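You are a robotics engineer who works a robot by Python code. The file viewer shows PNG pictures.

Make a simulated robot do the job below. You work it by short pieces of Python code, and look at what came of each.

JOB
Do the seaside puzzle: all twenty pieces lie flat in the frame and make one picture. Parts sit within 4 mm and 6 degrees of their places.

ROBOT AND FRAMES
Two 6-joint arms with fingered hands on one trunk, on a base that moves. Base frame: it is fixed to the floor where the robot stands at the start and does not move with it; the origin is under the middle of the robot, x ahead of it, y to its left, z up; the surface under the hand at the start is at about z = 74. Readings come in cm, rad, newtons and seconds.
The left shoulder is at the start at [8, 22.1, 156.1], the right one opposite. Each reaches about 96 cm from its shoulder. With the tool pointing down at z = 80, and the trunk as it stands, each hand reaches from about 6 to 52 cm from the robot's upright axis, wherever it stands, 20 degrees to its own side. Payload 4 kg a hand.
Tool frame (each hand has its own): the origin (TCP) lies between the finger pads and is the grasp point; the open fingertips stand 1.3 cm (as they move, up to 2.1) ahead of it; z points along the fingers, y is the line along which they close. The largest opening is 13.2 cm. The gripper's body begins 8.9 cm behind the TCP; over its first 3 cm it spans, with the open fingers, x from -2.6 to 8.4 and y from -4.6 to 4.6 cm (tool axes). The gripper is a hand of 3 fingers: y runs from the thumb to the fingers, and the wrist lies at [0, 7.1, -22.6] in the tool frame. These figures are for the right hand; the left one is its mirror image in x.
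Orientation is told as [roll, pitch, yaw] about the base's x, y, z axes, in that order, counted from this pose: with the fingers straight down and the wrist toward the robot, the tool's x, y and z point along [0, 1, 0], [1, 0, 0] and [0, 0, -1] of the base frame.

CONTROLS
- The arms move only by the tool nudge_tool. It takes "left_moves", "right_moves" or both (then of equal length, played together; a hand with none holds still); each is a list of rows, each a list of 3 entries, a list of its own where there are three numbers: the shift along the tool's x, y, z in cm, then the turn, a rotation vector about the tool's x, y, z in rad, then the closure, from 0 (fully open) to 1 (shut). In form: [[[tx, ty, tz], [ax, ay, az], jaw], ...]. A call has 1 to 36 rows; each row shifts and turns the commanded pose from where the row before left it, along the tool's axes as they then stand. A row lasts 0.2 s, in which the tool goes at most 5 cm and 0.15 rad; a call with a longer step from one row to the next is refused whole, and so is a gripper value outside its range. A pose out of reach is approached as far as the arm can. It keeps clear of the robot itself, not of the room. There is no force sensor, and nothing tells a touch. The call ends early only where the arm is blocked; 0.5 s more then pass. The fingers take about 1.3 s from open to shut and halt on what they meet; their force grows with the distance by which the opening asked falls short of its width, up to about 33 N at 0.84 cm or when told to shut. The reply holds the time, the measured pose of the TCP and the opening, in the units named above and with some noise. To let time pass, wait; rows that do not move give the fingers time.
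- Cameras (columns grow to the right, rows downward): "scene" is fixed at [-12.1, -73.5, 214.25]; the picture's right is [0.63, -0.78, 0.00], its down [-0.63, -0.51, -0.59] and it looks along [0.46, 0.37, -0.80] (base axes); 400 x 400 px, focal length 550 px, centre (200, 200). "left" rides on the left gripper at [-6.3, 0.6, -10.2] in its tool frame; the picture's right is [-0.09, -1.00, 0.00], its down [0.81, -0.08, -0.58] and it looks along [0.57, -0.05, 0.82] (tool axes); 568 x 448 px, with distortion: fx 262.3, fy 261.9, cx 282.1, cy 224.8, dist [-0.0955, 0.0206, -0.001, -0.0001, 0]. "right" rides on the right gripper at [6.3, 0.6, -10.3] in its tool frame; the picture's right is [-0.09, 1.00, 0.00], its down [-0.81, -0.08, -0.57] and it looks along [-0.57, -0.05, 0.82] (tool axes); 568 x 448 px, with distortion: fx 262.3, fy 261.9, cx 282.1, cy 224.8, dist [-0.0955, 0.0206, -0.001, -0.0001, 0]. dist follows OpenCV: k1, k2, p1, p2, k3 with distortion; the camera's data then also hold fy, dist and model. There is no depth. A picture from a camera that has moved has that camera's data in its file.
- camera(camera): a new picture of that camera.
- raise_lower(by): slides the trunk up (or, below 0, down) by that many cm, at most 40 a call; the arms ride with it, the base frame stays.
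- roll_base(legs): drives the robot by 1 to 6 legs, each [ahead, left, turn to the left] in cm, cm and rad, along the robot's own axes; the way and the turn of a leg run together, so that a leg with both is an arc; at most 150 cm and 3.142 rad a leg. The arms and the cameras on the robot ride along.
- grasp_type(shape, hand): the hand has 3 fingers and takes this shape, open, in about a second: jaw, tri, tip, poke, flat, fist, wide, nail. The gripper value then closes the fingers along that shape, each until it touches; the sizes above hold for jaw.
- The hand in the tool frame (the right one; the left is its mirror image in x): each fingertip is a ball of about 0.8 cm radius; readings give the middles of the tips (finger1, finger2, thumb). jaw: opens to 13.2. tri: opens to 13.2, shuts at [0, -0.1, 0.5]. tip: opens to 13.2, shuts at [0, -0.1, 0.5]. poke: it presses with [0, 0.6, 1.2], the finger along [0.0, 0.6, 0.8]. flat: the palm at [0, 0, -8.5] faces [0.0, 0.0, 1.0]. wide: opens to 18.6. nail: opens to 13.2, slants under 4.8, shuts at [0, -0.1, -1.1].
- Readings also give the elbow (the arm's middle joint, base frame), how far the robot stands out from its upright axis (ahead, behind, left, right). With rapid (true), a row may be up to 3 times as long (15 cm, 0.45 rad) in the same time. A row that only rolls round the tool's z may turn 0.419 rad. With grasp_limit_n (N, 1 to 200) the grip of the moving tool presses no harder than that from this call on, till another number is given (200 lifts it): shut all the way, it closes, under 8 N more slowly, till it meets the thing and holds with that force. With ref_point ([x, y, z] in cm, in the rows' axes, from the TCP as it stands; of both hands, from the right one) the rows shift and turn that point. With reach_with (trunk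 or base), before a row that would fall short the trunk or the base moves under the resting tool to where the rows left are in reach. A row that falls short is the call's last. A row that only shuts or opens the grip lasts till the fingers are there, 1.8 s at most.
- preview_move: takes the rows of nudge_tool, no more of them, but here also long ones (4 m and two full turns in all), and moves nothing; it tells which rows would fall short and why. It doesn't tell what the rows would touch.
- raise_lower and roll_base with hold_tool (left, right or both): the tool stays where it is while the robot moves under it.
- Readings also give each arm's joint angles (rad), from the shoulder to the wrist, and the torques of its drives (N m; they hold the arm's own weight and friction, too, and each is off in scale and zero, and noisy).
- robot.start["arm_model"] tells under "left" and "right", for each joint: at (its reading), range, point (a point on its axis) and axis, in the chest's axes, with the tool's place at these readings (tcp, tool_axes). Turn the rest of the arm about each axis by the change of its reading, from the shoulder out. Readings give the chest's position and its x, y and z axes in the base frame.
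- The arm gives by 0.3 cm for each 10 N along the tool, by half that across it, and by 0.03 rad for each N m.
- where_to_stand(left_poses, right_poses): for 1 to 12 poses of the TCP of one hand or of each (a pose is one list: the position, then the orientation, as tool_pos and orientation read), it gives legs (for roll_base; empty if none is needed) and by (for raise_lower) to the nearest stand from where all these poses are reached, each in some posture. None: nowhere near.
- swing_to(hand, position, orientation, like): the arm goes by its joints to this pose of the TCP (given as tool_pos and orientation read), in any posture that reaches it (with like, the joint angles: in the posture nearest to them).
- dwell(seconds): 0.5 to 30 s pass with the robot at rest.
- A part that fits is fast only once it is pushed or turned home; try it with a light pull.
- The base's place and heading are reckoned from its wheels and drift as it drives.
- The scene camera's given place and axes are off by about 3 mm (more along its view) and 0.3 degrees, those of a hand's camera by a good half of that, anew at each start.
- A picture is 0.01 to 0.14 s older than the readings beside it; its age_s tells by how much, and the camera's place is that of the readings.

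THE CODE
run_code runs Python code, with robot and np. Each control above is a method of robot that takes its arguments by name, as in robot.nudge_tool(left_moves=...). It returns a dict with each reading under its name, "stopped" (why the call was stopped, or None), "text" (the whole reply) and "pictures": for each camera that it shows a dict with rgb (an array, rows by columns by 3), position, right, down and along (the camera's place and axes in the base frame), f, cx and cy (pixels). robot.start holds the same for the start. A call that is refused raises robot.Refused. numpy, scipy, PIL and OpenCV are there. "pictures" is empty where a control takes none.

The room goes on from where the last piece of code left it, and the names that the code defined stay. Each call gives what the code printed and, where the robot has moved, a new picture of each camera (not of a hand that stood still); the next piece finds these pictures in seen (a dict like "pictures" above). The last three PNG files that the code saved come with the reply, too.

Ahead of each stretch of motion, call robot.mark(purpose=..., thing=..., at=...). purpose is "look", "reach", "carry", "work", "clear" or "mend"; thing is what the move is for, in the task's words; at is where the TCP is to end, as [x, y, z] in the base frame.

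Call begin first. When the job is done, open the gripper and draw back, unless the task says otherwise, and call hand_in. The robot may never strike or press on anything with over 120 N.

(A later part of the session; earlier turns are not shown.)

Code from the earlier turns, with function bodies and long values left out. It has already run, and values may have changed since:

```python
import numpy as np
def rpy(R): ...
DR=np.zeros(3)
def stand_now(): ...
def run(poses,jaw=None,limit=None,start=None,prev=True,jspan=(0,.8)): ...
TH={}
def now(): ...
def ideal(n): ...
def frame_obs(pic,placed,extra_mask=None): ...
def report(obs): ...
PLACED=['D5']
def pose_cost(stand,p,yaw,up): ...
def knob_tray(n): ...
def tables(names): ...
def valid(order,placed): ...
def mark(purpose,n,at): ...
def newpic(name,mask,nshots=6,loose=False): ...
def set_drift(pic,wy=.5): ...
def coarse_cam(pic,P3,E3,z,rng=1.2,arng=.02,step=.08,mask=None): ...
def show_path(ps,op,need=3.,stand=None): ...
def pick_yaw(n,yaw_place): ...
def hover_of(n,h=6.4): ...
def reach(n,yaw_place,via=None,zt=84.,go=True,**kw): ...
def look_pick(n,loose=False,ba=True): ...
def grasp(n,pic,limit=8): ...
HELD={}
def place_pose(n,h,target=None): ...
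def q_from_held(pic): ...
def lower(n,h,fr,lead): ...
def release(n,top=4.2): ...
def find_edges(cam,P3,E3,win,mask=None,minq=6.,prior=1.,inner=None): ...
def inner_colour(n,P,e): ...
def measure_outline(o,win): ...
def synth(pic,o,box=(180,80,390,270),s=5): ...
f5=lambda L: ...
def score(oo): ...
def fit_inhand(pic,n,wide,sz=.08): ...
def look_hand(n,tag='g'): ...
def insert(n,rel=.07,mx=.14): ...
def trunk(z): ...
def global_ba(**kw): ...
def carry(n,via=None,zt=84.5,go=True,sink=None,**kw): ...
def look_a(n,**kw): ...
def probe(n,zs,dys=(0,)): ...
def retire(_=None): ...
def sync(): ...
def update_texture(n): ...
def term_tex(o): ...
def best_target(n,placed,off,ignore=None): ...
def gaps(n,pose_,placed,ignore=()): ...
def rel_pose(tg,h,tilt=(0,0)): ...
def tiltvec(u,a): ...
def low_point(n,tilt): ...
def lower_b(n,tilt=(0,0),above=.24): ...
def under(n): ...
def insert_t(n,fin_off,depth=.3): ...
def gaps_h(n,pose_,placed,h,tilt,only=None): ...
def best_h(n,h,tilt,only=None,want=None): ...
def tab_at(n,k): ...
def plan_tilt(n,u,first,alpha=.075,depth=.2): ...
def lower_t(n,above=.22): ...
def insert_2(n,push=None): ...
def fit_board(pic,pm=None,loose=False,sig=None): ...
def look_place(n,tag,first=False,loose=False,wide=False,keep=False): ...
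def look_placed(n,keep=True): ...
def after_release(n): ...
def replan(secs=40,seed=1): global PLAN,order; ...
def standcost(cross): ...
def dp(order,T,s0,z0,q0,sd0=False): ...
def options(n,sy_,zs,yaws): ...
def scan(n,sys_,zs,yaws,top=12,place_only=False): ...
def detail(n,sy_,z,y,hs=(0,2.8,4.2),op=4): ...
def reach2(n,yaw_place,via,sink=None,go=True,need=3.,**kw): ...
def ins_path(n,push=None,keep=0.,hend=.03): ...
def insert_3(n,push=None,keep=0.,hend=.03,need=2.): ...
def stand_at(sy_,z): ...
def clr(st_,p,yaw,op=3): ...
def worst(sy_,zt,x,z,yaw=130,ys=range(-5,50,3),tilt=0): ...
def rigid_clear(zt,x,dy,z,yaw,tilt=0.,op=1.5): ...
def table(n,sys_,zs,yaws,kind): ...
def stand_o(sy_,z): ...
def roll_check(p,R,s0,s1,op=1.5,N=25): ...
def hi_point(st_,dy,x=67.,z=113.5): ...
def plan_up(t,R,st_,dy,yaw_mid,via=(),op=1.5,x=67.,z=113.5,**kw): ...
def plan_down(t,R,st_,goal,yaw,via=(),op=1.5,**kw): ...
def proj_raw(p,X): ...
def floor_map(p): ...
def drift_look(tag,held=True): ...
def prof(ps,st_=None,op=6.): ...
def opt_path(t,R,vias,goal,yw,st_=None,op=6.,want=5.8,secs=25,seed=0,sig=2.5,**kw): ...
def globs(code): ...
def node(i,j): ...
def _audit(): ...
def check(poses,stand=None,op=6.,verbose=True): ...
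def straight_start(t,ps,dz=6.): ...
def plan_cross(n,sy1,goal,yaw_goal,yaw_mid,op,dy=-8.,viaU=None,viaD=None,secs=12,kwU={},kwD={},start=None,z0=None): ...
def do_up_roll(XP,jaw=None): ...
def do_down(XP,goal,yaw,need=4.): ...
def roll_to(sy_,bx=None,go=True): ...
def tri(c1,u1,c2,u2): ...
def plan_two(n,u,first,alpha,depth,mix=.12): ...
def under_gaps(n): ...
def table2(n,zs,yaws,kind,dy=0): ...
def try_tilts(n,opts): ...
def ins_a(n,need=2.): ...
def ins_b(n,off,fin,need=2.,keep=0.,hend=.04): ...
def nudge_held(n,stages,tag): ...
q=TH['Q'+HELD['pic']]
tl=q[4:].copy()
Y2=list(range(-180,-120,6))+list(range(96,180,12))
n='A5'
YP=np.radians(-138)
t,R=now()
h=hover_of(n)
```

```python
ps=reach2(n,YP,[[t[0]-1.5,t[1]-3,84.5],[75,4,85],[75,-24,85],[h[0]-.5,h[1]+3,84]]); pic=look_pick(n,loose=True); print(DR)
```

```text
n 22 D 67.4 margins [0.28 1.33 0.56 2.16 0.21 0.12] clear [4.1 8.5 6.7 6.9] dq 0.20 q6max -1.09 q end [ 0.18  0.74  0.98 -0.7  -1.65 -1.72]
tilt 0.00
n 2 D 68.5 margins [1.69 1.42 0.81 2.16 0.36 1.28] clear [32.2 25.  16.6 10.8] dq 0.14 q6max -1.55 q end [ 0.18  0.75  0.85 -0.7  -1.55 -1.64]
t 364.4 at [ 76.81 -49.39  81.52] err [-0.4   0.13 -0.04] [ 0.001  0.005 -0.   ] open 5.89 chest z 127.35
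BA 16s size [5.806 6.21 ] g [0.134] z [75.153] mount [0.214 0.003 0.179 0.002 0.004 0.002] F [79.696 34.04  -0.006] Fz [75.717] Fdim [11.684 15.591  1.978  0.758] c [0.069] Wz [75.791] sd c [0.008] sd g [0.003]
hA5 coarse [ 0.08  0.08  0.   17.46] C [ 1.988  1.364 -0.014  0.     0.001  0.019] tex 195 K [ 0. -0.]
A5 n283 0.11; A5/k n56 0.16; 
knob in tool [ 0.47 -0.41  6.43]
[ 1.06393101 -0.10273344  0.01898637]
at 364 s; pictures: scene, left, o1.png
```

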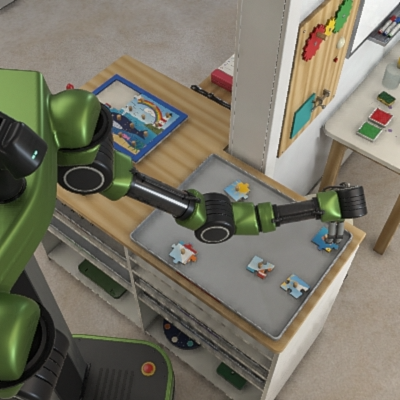

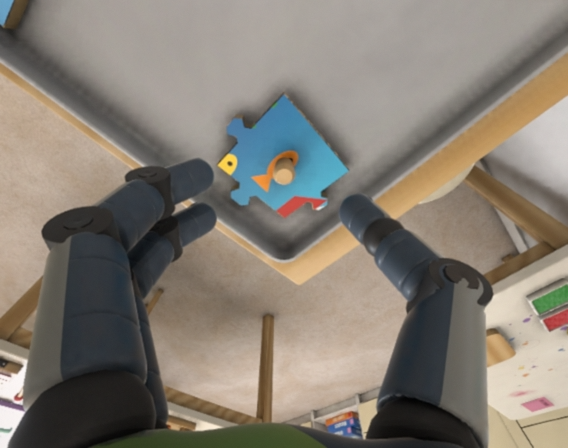

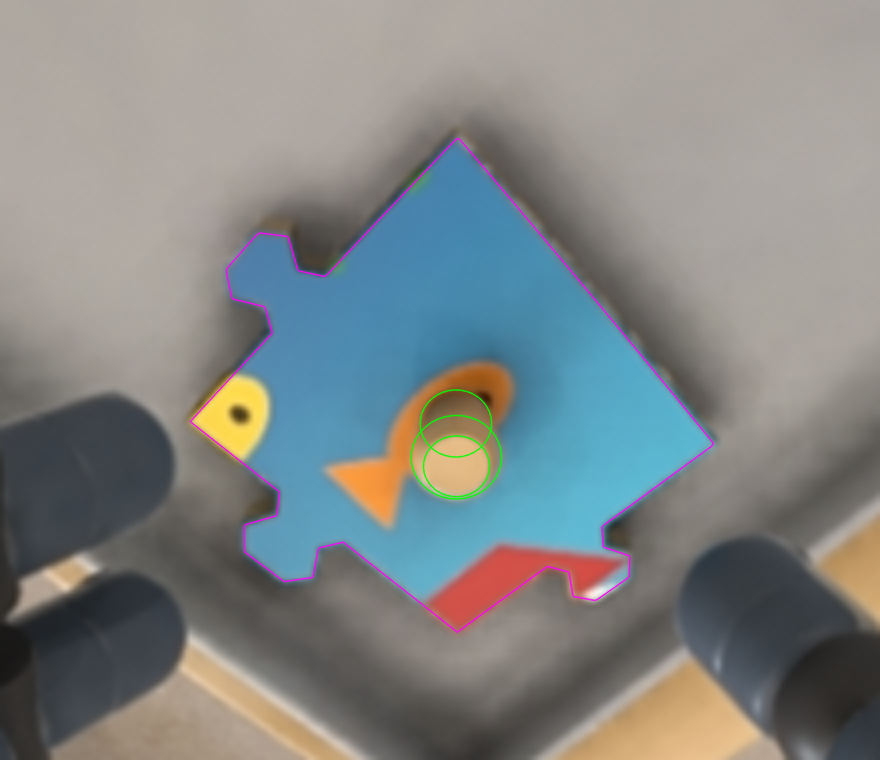

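```python
grasp(n,pic)
h,Rh=place_pose(n,2.8); print(h,np.degrees(rpy(Rh)))
t,R=now(); s0=stand_now(); dz=154.6-s0[3]; s0[3]+=dz; t=t+[0,0,dz]; s1=stand_o(39,154.6)
psU,cU=plan_up(t,R,s0,-6,-140,x=66.,z=115.5,v1=1.6,v0=1.6); p,Rm=psU[-1]; print(roll_check(p,Rm,s0,s1).round(1)); p1=p+np.r_[(s1-s0)[:2],0]
ps,V=opt_path(p1,Rm,[[72,44,100.]],h,rpy(Rh)[2],st_=s1,op=1.5,secs=10,rad=16.,hold1=1.,v0=1.6)
```

```text
n 5 D 68.3 margins [1.68 1.43 0.83 2.17 0.37 1.28] clear [32.6 25.3 16.6 10.6] dq 0.05 q6max -1.55 q end [ 0.19  0.74  0.87 -0.7  -1.55 -1.65]
t 368.1 grip 0.61 [[-1.23, 1.21, 0.51], [1.23, 0.96, 0.56], [0.01, -0.88, 0.32]] torques 19.25 8.37
  held fits [(205, 0.05), (205, 0.05), (204, 0.05), (204, 0.05), (204, 0.05), (203, 0.05)]
A5 n157 0.13; A5/t n51 0.09; A5/k n49 0.13; 
inhand [ 0.074  0.482  1.705  0.003 -0.021  2.428]
[77.01503504 45.48610589 80.36767225] [  -0.66777398   -1.00548495 -140.5232457 ]
UP  tilt 0.00 n 10 D 66.6 margins [1.22 1.16 0.25 2.16 0.13 0.59] clear [30.  15.1 33.2  4.1] dq 0.22 q6max -1.59 q end [ 0.65  0.01  2.32 -0.63 -1.88 -2.41]
[ 4.9 19.5 33.2  4.1]
tries 53 via [[70.8, 40.7, 98.5]] len 40 tilt 0.00 n 11 D 66.1 margins [0.8  1.06 0.28 2.25 0.19 0.6 ] clear [ 5.9 35.4 19.9  1.8] dq 0.18 q6max -0.72 q end [ 1.07  0.17  1.04 -0.62 -0.72 -2.14]
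[7.  8.2 7.6 6.9 6.3 6.2 5.9 6.  6.4 6.7 6.9]
at 368 s; pictures: scene, left, o1.png
```

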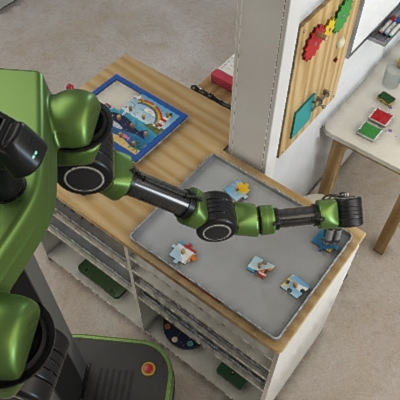

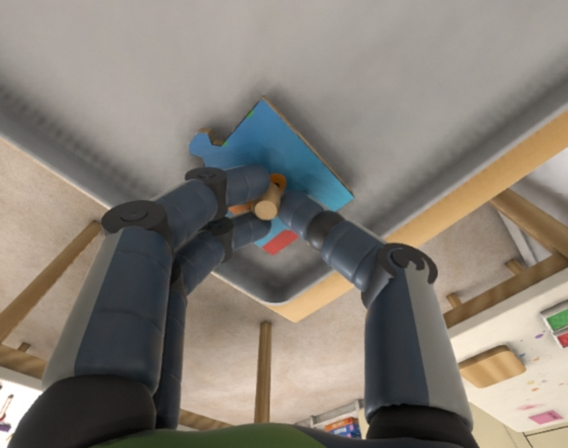

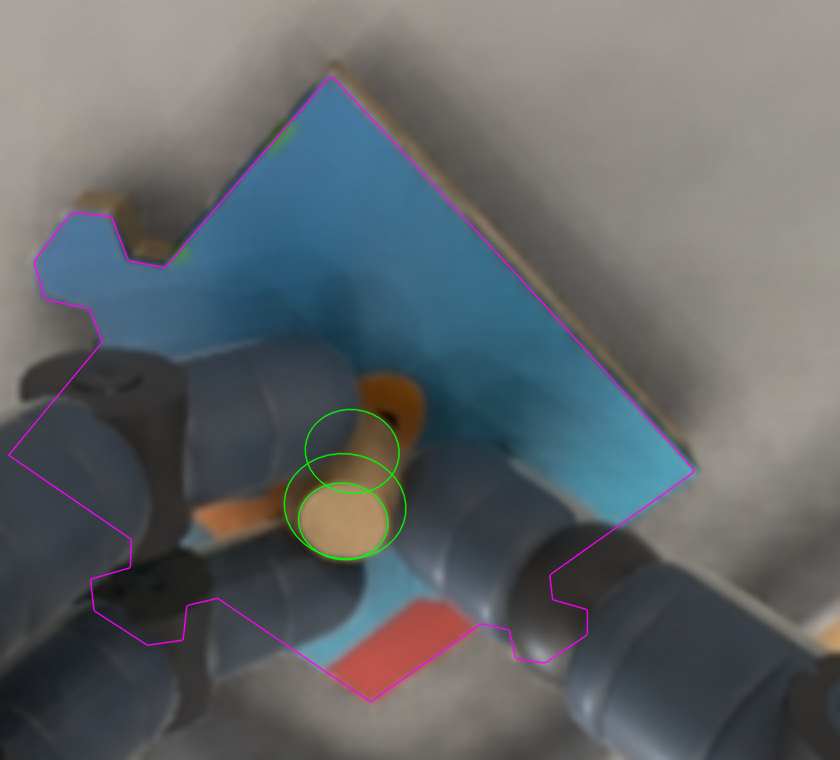

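```python
def lift_cross(n,sy1,yaw_mid,via=(),zt=155.,dy=-6,**kw):
    trunk(zt); t,R=now(); s0=stand_now(); s1=stand_o(sy1,s0[3])
    psU,cU=plan_up(t,R,s0,dy,yaw_mid,via=via,x=66.,z=115.5,**dict(dict(v1=1.6,v0=1.6),**kw)); p,Rm=psU[-1]; rc=roll_check(p,Rm,s0,s1); print(rc.round(1))
    assert cU['cl'][0]>4.5 and cU['cl'][1]>5 and rc[0]>4.3
    run(psU,start=(t,R)); roll_to(sy1); return drift_look('t'+n)
mark('carry',n,h-[0,0,2.8]); pic=lift_cross(n,39.,-140)
```

```text
trunk 154.82 tcp [77.62, -49.26, 104.55]
UP  tilt 0.00 n 10 D 66.8 margins [1.22 1.16 0.25 2.16 0.13 0.59] clear [30.  15.1 33.4  4.1] dq 0.22 q6max -1.59 q end [ 0.65  0.01  2.31 -0.63 -1.87 -2.41]
[ 4.9 19.5 33.4  4.1]
t 374.7 at [ 64.38 -14.26 115.4 ] err [-0.21  0.36 -0.1 ] [-0.002 -0.001 -0.001] open 0.51 chest z 154.81
roll dx 0.0 dy 46.4 leg -39.03 25.12 heading -0.9986
t 378.1 base [7.16, 33.95, -1.015] stand_w [  8.128  33.477  -0.997 154.72 ] tcp [65.5, 32.14, 115.39]
  held fits [(180, 0.01), (180, 0.02), (179, 0.02), (178, 0.02), (175, 0.07), (172, 0.07)]
  moved  A3 [-0.099 -0.008  0.003] D1 [0.054 0.013 0.002] C3 [ 0.043 -0.015 -0.003]
frame n170 0.05; 
coarse [ 0.16  -0.96  -0.01   4.426] C [ 0.102  2.031  0.182  0.001 -0.003  0.024] sd [0.086 0.107 0.071 0.001] DR [ 1.064 -0.103  0.019] -> [0.806 0.635 0.021]
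at 378 s; pictures: scene, right, left, o2.png
```

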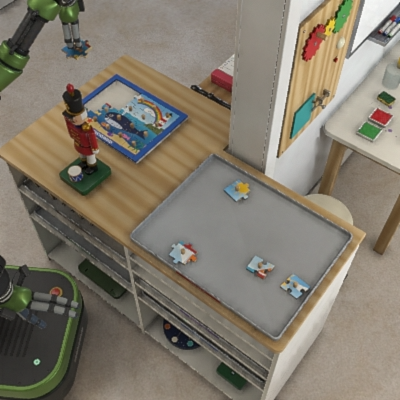

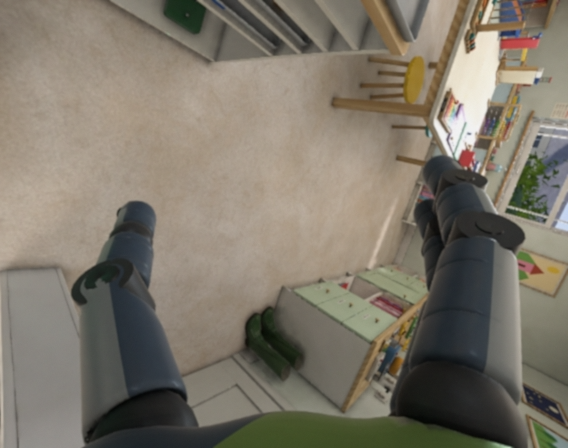

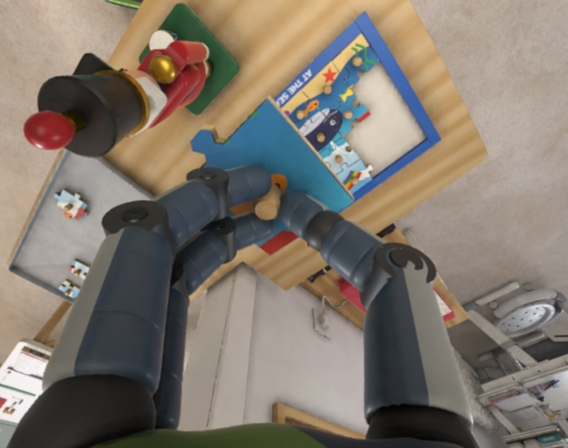

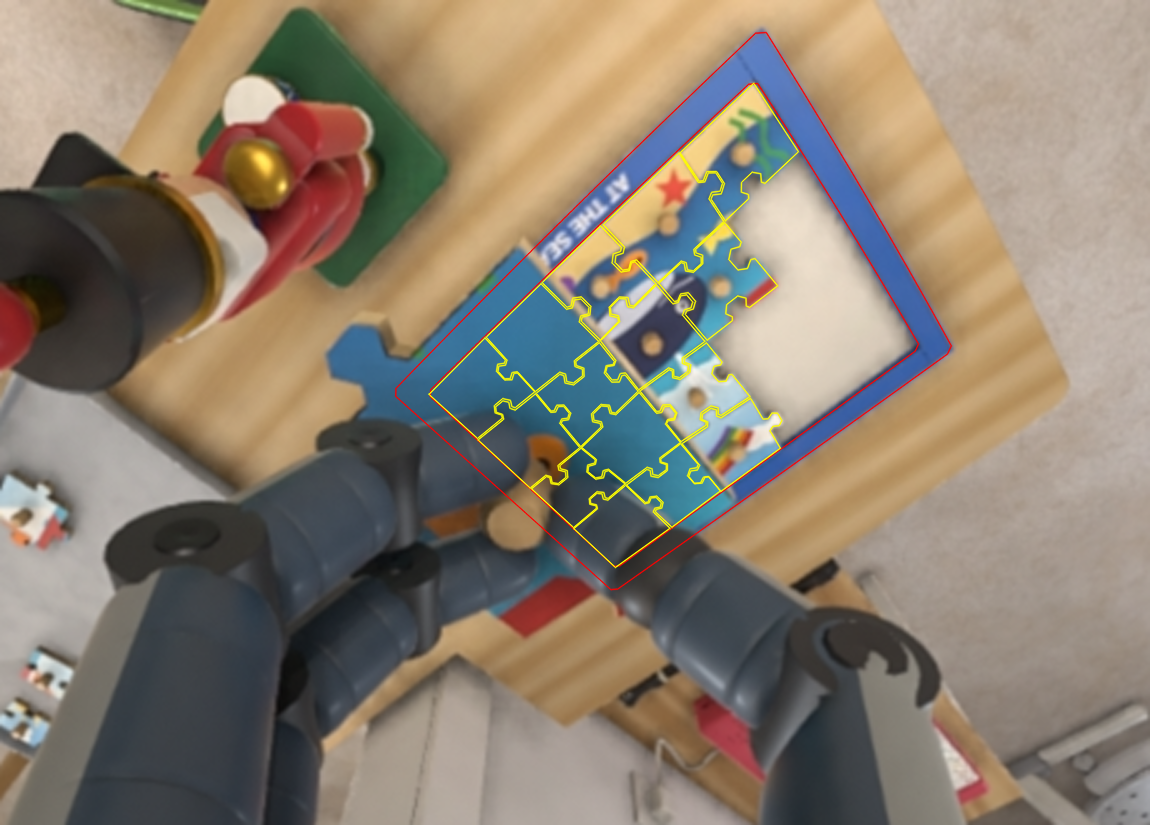

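```python
h,Rh=place_pose(n,2.8); XP=dict(VD=np.array([[h[0]-5.5,h[1]-3.5,99.]]),op=1.5,kwD={}); do_down(XP,h,rpy(Rh)[2]); pic=look_a(n,loose=True); pic=look_place(n,'a2',wide=True)
print('  '.join('%s %+.2f %+.2f %+.3f'%(m,*(TH['W'+m]-ideal(m))) for m in PLACED))
try_tilts(n,[((-1,.3),[2],.05,.2),((-1,-1),[1,2],.055,.2),((.3,-1),[1],.05,.2)])
```

```text
n 11 D 66.5 margins [0.83 1.08 0.29 2.2  0.2  0.61] clear [ 6.5 36.5 19.9  2.3] dq 0.18 q6max -0.75 q end [ 1.04  0.2   1.   -0.66 -0.75 -2.04]
t 380.7 at [77.2  44.44 80.64] err [-0.14 -0.12  0.29] [-0.001  0.001 -0.008] open 0.52 chest z 154.81
  held fits [(181, 0.0), (180, 0.0), (180, 0.0), (180, 0.0), (170, 0.02), (170, 0.02)]
  moved  A3 [-0.156  0.04   0.001]
A5 n163 0.31; A5/t n56 0.11; A5/k n47 0.18; frame n374 0.10; D1 n50 0.35; D1/t n260 0.11; D1/k n56 0.49; 
aA5 coarse [-0.16  -0.08   0.     9.916] C [ 0.006  2.314  0.017  0.002 -0.002  0.024] sd [0.01  0.004 0.009 0.   ] inhand [ 0.078  0.454  1.685  0.014 -0.013  2.366]
  off target [ 0.079 -0.129 -0.018] height 3.09 tilt [ 0.014 -0.012] target-ideal [-0.03  -0.022 -0.   ] gaps now [None, -0.052, 0.079, 0.224] at target [None, 0.101, 0.101, 0.154]
  held fits [(177, 0.0), (177, 0.0), (177, 0.0), (177, 0.0), (176, 0.01), (176, 0.01)]
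A5 n163 0.30; A5/t n57 0.10; A5/k n47 0.17; frame n373 0.10; D1 n50 0.33; D1/t n260 0.10; D1/k n56 0.47; 
a2A5 coarse [0.    0.    0.    9.978] C [ 0.002  2.316  0.015  0.002 -0.002  0.024] sd [0.009 0.004 0.008 0.   ] inhand [ 0.077  0.455  1.681  0.013 -0.013  2.365]
  off target [ 0.076 -0.13  -0.019] height 3.09 tilt [ 0.013 -0.013] target-ideal [-0.031 -0.02   0.   ] gaps now [None, -0.053, 0.082, 0.22] at target [None, 0.101, 0.103, 0.153]
D5 -0.02 -0.01 +0.008  D4 -0.00 -0.05 +0.000  B2 -0.01 -0.01 +0.003  C1 -0.02 -0.06 -0.002  A1 -0.04 -0.07 -0.003  A4 -0.03 -0.08 +0.005  D3 -0.04 -0.06 +0.001  A3 -0.10 -0.00 +0.001  B1 -0.10 -0.08 -0.004  B3 -0.04 -0.07 +0.017  B4 -0.03 -0.03 -0.002  D1 -0.03 -0.07 +0.008  C3 -0.07 -0.01 -0.003  C2 -0.10 -0.09 -0.007  B5 -0.02 -0.16 -0.001
[(1, array([-0.051, -0.014, -0.003])), (2, array([-0.013, -0.038,  0.004]))]
(-1, 0.3) 0.05  stage 1 [-0.029 -0.02   0.001] gap 0.100 stage 2 [-0.052 -0.014 -0.003] gap 0.133 he 0.67 lp 0.20 floor room 0.47 others tabs over top [np.float64(0.01)]
     D 68.8 cl 7.1 margins [0.81 1.36 0.78 2.14 1.34 1.05] q6 -0.65
(-1, -1) 0.055  stage 1 [-0.031 -0.023 -0.   ] gap 0.101 stage 2 [-0.02 -0.05 -0.  ] gap 0.183 he 0.66 lp 0.24 floor room 0.41 others tabs over top []
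     D 68.9 cl 6.7 margins [0.82 1.37 0.78 2.07 1.32 1.06] q6 -0.67
(0.3, -1) 0.05  stage 1 [-0.031 -0.023 -0.   ] gap 0.101 stage 2 [-0.012 -0.041  0.003] gap 0.125 he 0.67 lp 0.21 floor room 0.46 others tabs over top [np.float64(0.0)]
     D 68.9 cl 6.5 margins [0.82 1.41 0.78 2.09 1.29 1.06] q6 -0.67
at 381 s; pictures: scene, left, o2.png
```

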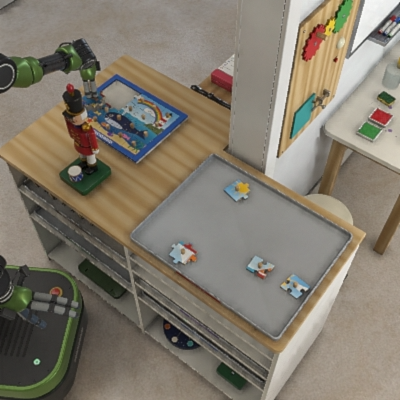

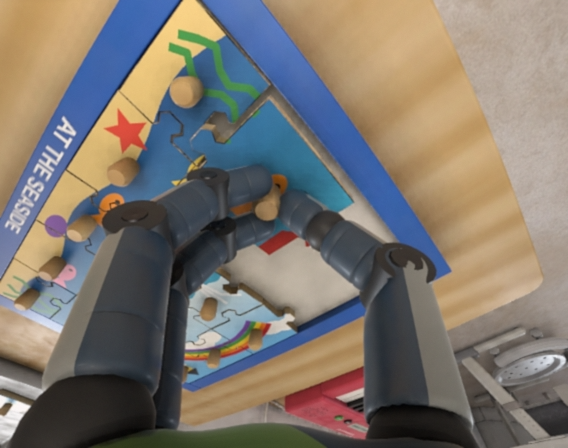

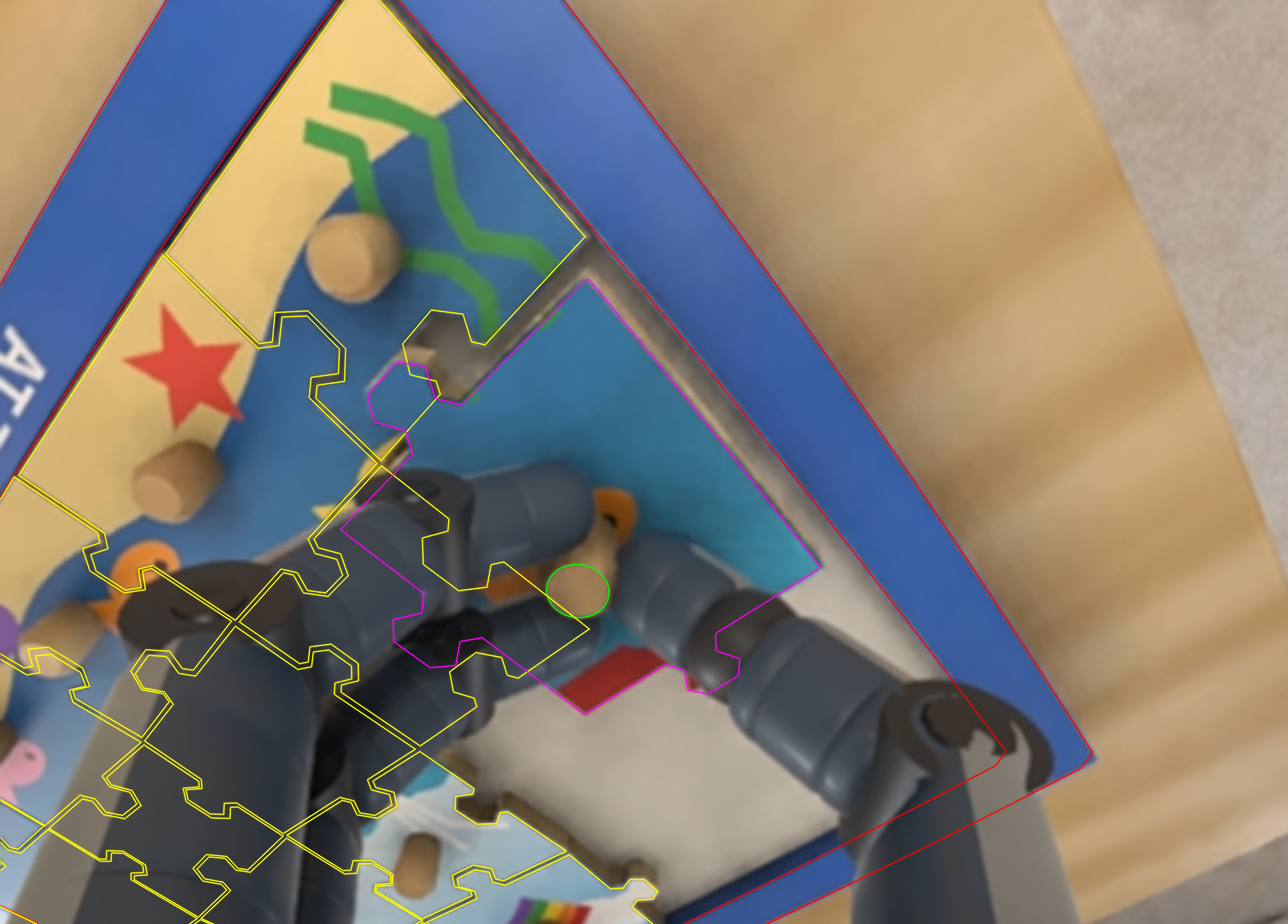

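```python
plan_tilt(n,(-1,.1),[2],.05,.2); lower_t(n); pic=look_place(n,'b',wide=True); plan_tilt(n,*HELD['plan']); under(n)
print([(k,(best_h(n,0,(0,0),only=[k])[0]-ideal(n)).round(3)) for k in (1,2)])
```

```text
stage 1 [-0.031 -0.023 -0.   ] gap 0.101 stage 2 [-0.052 -0.014 -0.003] gap 0.133 he 0.68 lp 0.21 floor room 0.47 others tabs over top [np.float64(-0.02)]
n 4 D 67.4 margins [0.81 1.33 0.9  2.16 1.28 0.97] clear [ 7.1 40.  18.1  7.4] dq 0.04 q6max -0.67 q end [ 1.05  0.2   0.94 -0.7  -0.67 -1.96]
t 381.9 at [77.16 44.69 78.47] err [ 0.15  0.11 -0.12] [ 0.001 -0.004  0.008] open 0.52 chest z 154.81
  torques 10.92 7.23
  held fits [(199, -0.01), (199, -0.01), (199, -0.01), (199, -0.01), (199, -0.01), (198, -0.01)]
A5 n161 0.15; A5/t n55 0.09; A5/k n46 0.17; frame n304 0.10; D1 n55 0.29; D1/t n260 0.14; D1/k n54 0.34; C3 n13 0.10; 
bA5 coarse [0.16  0.08  0.    9.131] C [-0.1    2.245  0.054  0.001  0.001  0.021] sd [0.007 0.003 0.007 0.   ] inhand [ 0.081  0.459  1.689  0.014 -0.011  2.368]
  off target [0.105 0.034 0.01 ] height 1.07 tilt [-0.003 -0.049] target-ideal [-0.04  -0.018 -0.001] gaps now [None, -0.045, 0.061, 0.087] at target [None, 0.089, 0.091, 0.148]
  stage 1 [-0.036 -0.021 -0.002] gap 0.088 stage 2 [-0.082 -0.013 -0.003] gap 0.133 he 0.68 lp 0.21 floor room 0.47 others tabs over top [np.float64(-0.02)]
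  underside off target [0.136 0.036 0.011] lowest point over neighbours 0.16 gaps [None, -0.074, 0.045, 0.089]
[(1, array([-0.082, -0.012, -0.003])), (2, array([-0.01 , -0.037,  0.004]))]
at 382 s; pictures: scene, left, o2.png
```

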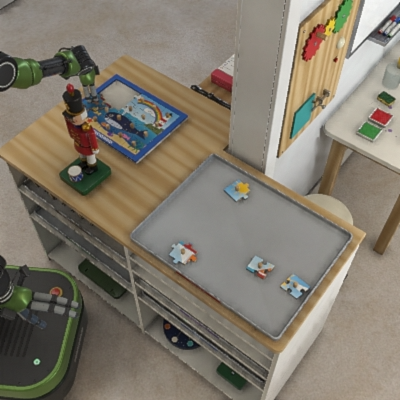

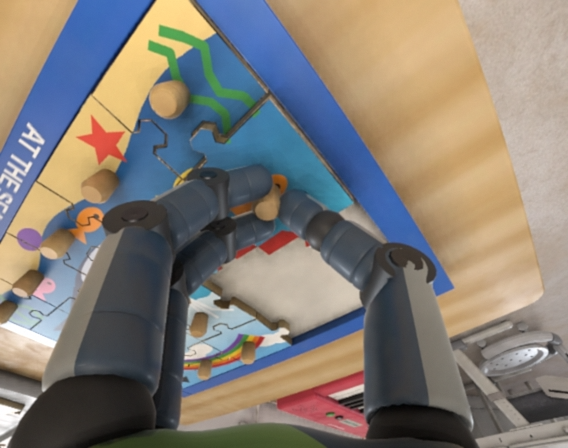

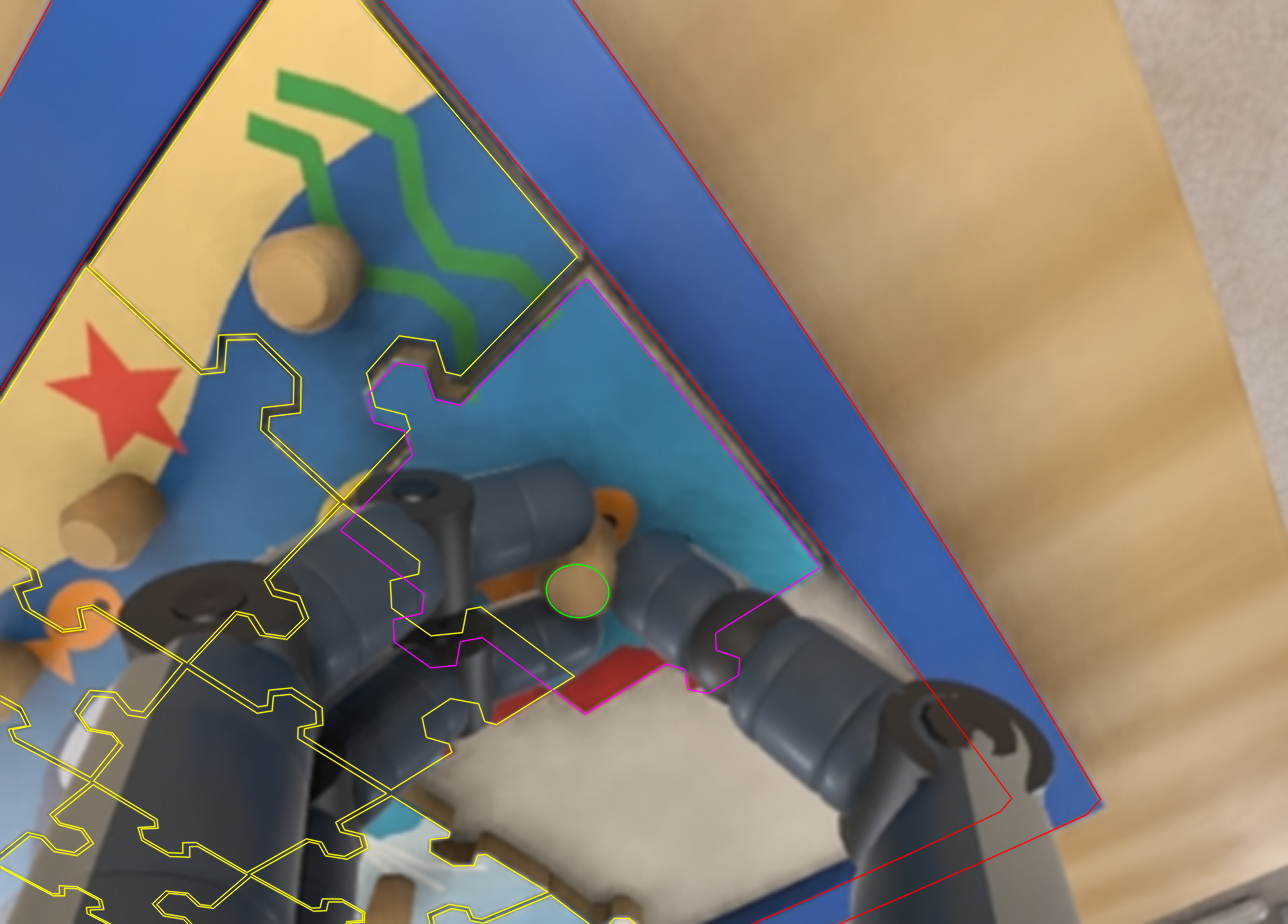

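```python
HELD['target']=ideal(n)+np.array([-.025,-.03,.001]); HELD['tg2']=ideal(n)+np.array([-.055,-.018,-.002]); pic=ins_a(n)
```

```text
n 4 D 67.8 margins [0.81 1.35 0.87 2.14 1.35 1.05] clear [ 7.3 40.4 17.5  7.7] dq 0.01 q6max -0.65 q end [ 1.06  0.21  0.91 -0.72 -0.65 -1.94]
  torques before 10.92 7.23
t 382.8 at [76.92 44.61 78.13] err [-0.17 -0.05  0.03] [-0.     0.002 -0.003] open 0.52 chest z 154.81
  torques 10.87 6.65
  held fits [(198, 0.01), (198, 0.01), (197, 0.0), (196, 0.0), (194, 0.01), (194, 0.01)]
  moved  D1 [-0.062  0.012 -0.007]
A5 n162 0.20; A5/t n55 0.09; A5/k n48 0.13; frame n304 0.10; D1/t n260 0.14; D1/k n54 0.61; C3 n43 0.13; 
cA5 coarse [-0.08  -0.08  -0.005  9.83 ] C [0.022 2.338 0.015 0.001 0.001 0.024] sd [0.008 0.003 0.007 0.   ] inhand [ 0.079  0.46   1.682  0.011 -0.011  2.369]
  off target [-0.041 -0.032 -0.002] height 0.66 tilt [-0.006 -0.048] target-ideal [-0.087 -0.015  0.002] gaps now [None, 0.082, 0.091, 0.179] at target [None, 0.109, 0.107, 0.142]
  underside-ideal [-0.095 -0.051  0.   ] gaps [None, 0.076, 0.125, 0.183]
[(1, array([-0.103,  0.002,  0.001])), (2, array([-0.076, -0.053, -0.   ]))]
at 383 s; pictures: scene, left, o2.png
```

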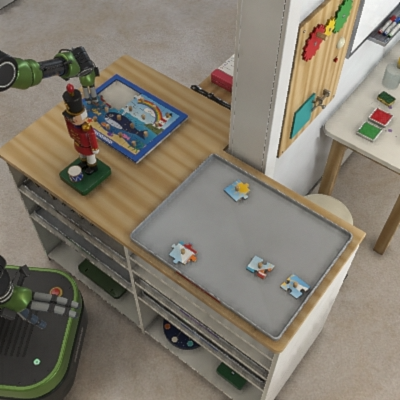

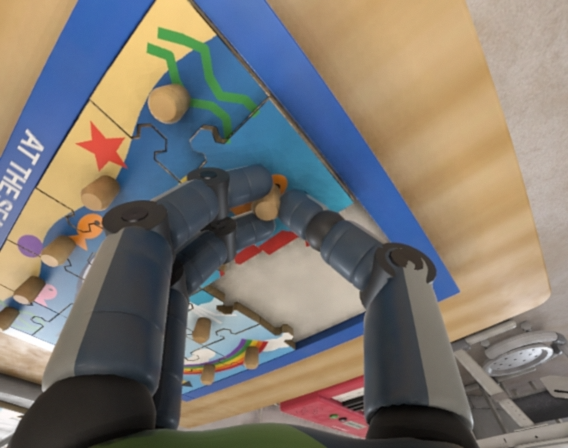

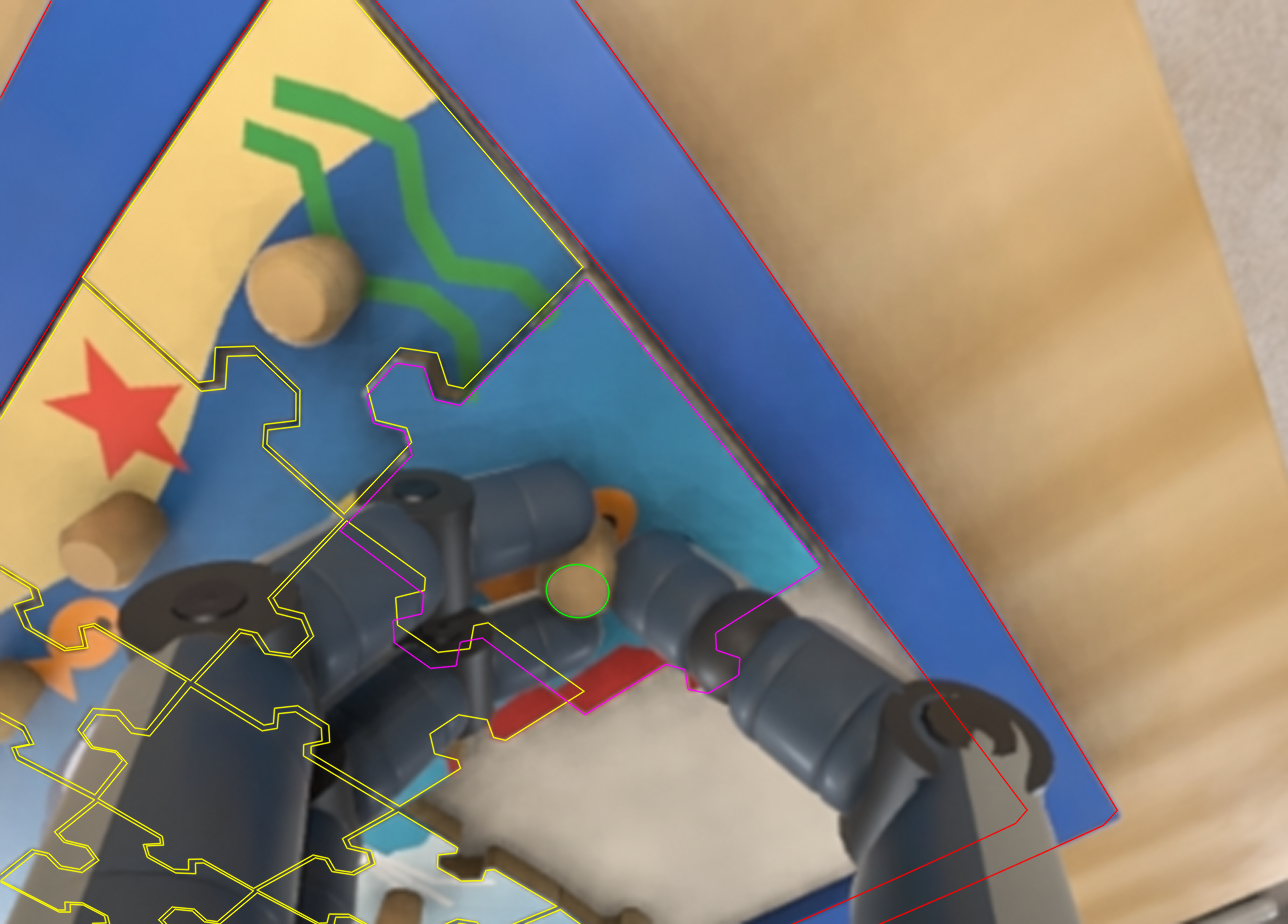

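```python
pic=ins_b(n,(-.095,-.03,0),(-.08,-.08,0))
```

```text
n 5 D 68.8 margins [0.81 1.35 0.79 2.13 1.34 1.06] clear [ 7.1 39.7 17.2  7.7] dq 0.03 q6max -0.65 q end [ 1.05  0.25  0.82 -0.73 -0.67 -1.94]
  torques before 10.87 6.65
t 384.4 at [77.   44.66 77.28] err [-0.06  0.17 -0.21] [-0.001 -0.006 -0.002] open 0.52 chest z 154.81
  torques 10.64 7.48
  held fits [(191, 0.01), (190, 0.01), (190, 0.01), (189, 0.01), (188, 0.02), (188, 0.02)]
  moved  D1 [-0.011  0.043  0.005]
A5 n163 0.20; A5/t n55 0.08; A5/k n49 0.15; frame n282 0.10; D1 n30 0.28; D1/t n252 0.13; D1/k n56 0.37; C3 n56 0.14; C3/t n29 0.12; 
sA5 coarse [0.08  0.24  0.    9.908] C [-0.039  2.12   0.001  0.001  0.     0.024] sd [0.007 0.003 0.007 0.   ] inhand [ 0.071  0.462  1.669  0.01  -0.007  2.365]
  off target [ 0.076  0.008 -0.003] height -0.04 tilt [-0.002 -0.003] target-ideal [-0.08  -0.002  0.   ] gaps now [None, 0.072, 0.071, 0.118] at target [None, 0.129, 0.124, 0.135]
at 384 s; pictures: scene, left, o2.png
```

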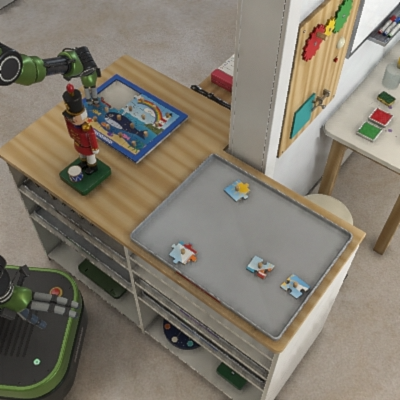

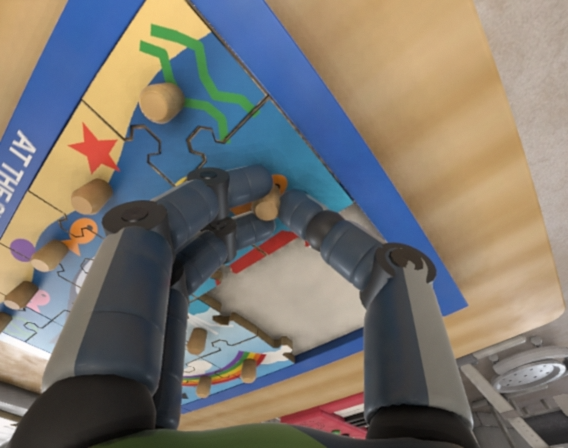

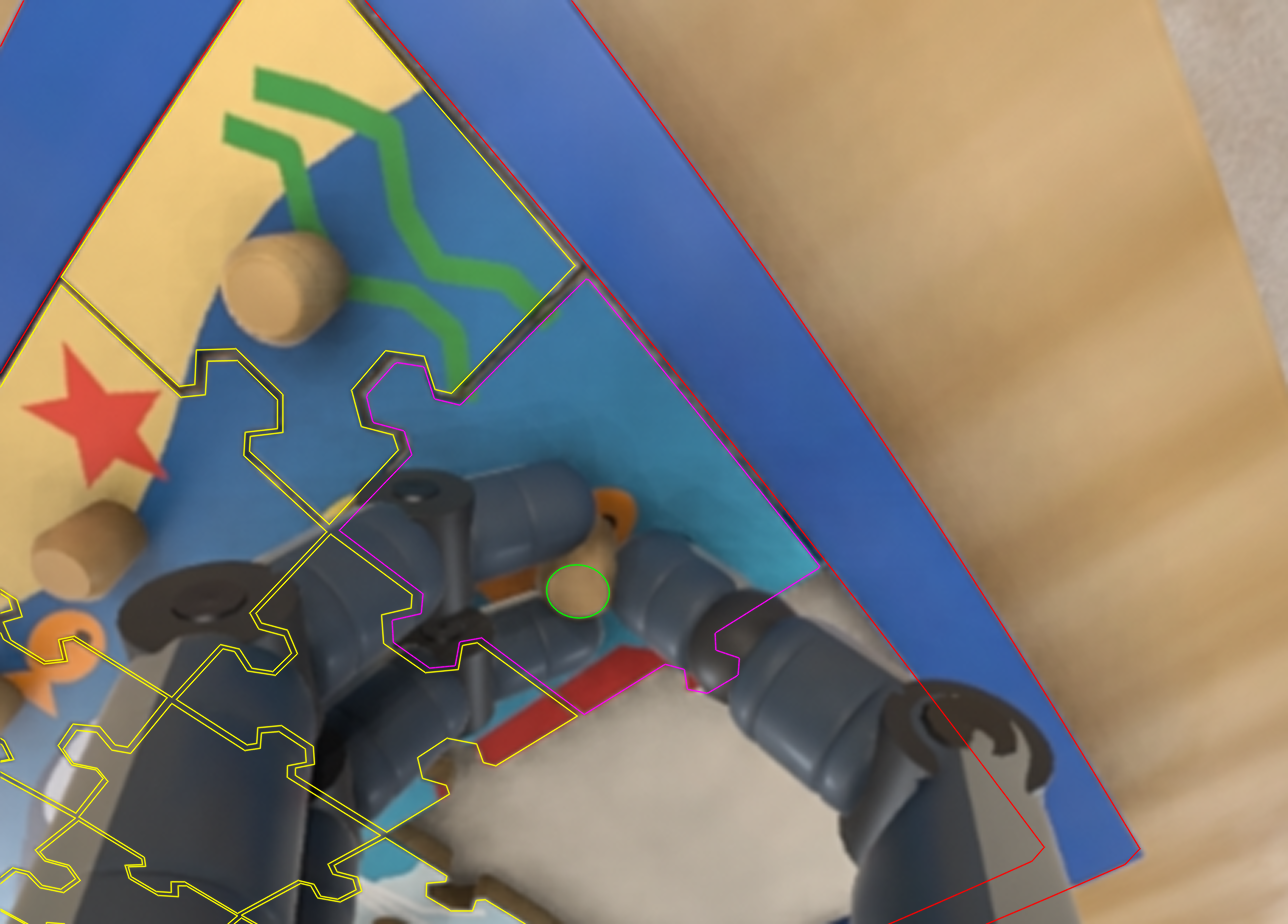

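```python
release(n); after_release(n)
YY=list(range(60,181,15))+list(range(-165,-70,15))
table('D2',[35,40,45,50],[154.6,150,146],YY,'place'); table('D2',[0,10,15,20,25],[154.6],YY,'pick')
table('C4',[30,35,40,45],[154.6,150,146],YY,'place'); table('C4',[-20,-15,-10,-5,0],[154.6],YY,'pick')
```

```text
moved  B1 [-0.035 -0.007  0.001] A5 [-0.074  0.059  0.002]
frame n352 0.07; D1/t n259 0.11; D1/k n53 0.40; C3 n76 0.17; C3/t n42 0.06; A5 n69 0.21; A5/t n194 0.10; A5/k n55 0.24; 
rA5 C [-0.101  2.271  0.021  0.    -0.001  0.024] piece-ideal [-0.079  0.064 -0.001] height -0.02+-0.02 tilt [-0.002 -0.002] gaps [None, 0.086, 0.054, 0.067]
release shift in tool [-0.094  0.012] 0.002
D5 -0.02 -0.01 +0.008  D4 -0.00 -0.05 +0.000  B2 -0.01 -0.01 +0.003  C1 -0.02 -0.06 -0.002  A1 -0.04 -0.07 -0.003  A4 -0.03 -0.08 +0.005  D3 -0.04 -0.06 +0.001  A3 -0.09 -0.01 +0.002  B1 -0.13 -0.09 -0.003  B3 -0.04 -0.07 +0.017  B4 -0.04 -0.04 -0.003  D1 -0.11 -0.02 +0.006  C3 -0.09 -0.02 -0.004  C2 -0.10 -0.09 -0.007  B5 -0.02 -0.16 -0.001  A5 -0.08 +0.06 -0.001
D2 place dl 178  yaws [60, 75, 90, 105, 120, 135, 150, 165, 180, -165, -150, -135, -120, -105, -90, -75]
z 150 sy  35   -    -    -    -   0.9  0.4  0.3  0.9   -    -    -    -    -    -    -    - 
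z 150 sy  40   -    -    -    -   0.6  0.0  0.0  0.2   -   0.2  0.9  1.9   -    -    -    - 
z 150 sy  45   -    -    -    -   0.4  0.0  0.1  0.6   -   0.1  0.0  0.3  0.9   -    -    - 
z 150 sy  50   -    -    -    -   0.5  0.0  0.2   -   0.3  0.1  0.2  0.8   -    -    -    - 
z 146 sy  35   -    -   1.5  1.4  1.2  0.9  0.4  0.7   -    -    -    -    -    -    -    - 
z 146 sy  40   -    -   0.5  0.0  0.0  0.0  0.0  0.0   -   0.4  1.2  1.9   -    -    -    - 
z 146 sy  45   -    -   0.4  0.0  0.0  0.0  0.0  0.8   -   0.0  0.0  0.0  0.0  0.2  1.1   - 
z 146 sy  50   -    -   0.4  0.0  0.0  0.0  0.0   -   0.2  0.0  0.0  0.0  0.0  0.7   -    - 
D2 pick dl 178  yaws [60, 75, 90, 105, 120, 135, 150, 165, 180, -165, -150, -135, -120, -105, -90, -75]
z 154.6 sy   0  0.0  0.0  0.5   -    -    -    -    -   0.4  0.0   -    -    -    -    -    - 
z 154.6 sy  10  0.0  0.2   -    -    -    -    -   0.3  0.0  0.0  0.0  0.0  0.0  0.0  0.0  0.4
z 154.6 sy  15  0.3  0.8   -    -    -    -   1.2  0.6  0.1  0.0  0.0  0.0  0.0  0.0  0.1  0.5
z 154.6 sy  20   -    -    -    -    -    -    -    -    -   0.9  0.3  0.0  0.0  0.0  0.2  0.9
z 154.6 sy  25   -    -    -    -    -    -    -    -    -    -    -    -   0.5  0.2  0.4   - 
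C4 place dl -4  yaws [60, 75, 90, 105, 120, 135, 150, 165, 180, -165, -150, -135, -120, -105, -90, -75]
z 150 sy  30   -    -    -    -    -    -    -   2.7   -    -    -    -    -    -    -    - 
z 150 sy  35   -    -    -    -    -   0.9  0.3  0.1  0.3   -   0.7  1.6   -    -    -    - 
z 150 sy  40   -    -    -    -    -   0.4  0.0  0.1   -   1.0  0.1  0.0  0.5   -    -    - 
z 150 sy  45   -    -    -    -   0.6  0.1  0.0  0.2   -   0.2  0.0  0.0  0.5   -    -    - 
z 146 sy  30   -    -    -    -   2.2   -    -    -    -    -    -    -    -    -    -    - 
z 146 sy  35   -    -    -   0.8  0.1  0.0  0.0  0.0  0.1   -   0.6  1.9   -    -    -    - 
z 146 sy  40   -    -    -   0.3  0.0  0.0  0.0  0.0   -    -   0.0  0.0  0.0  0.5  1.5   - 
z 146 sy  45   -    -   0.6  0.0  0.0  0.0  0.0  0.0   -   0.0  0.0  0.0  0.0  0.0  0.5   - 
C4 pick dl -4  yaws [60, 75, 90, 105, 120, 135, 150, 165, 180, -165, -150, -135, -120, -105, -90, -75]
z 154.6 sy -20  0.0  0.0  0.0   -    -    -    -   0.2  0.0  0.0  0.0  0.0  0.0  0.0  0.0  0.4
z 154.6 sy -15  0.0  0.0  0.0  0.0  0.4   -   0.5  0.1  0.0  0.0  0.0  0.0  0.0  0.0  0.4  1.1
z 154.6 sy -10  0.0  0.0  0.0  0.2  0.6   -   0.3  0.0  0.0  0.0  0.0  0.1  0.7   -    -    - 
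z 154.6 sy  -5  0.2  0.0  0.0  0.3   -   0.8  0.3  0.0  0.0  0.3  0.8   -    -    -    -    - 
z 154.6 sy   0   -   0.7  0.5  0.7   -   0.7  0.5  0.6   -    -    -    -    -    -    -    -
at 387 s; pictures: scene, left, o3.png
```

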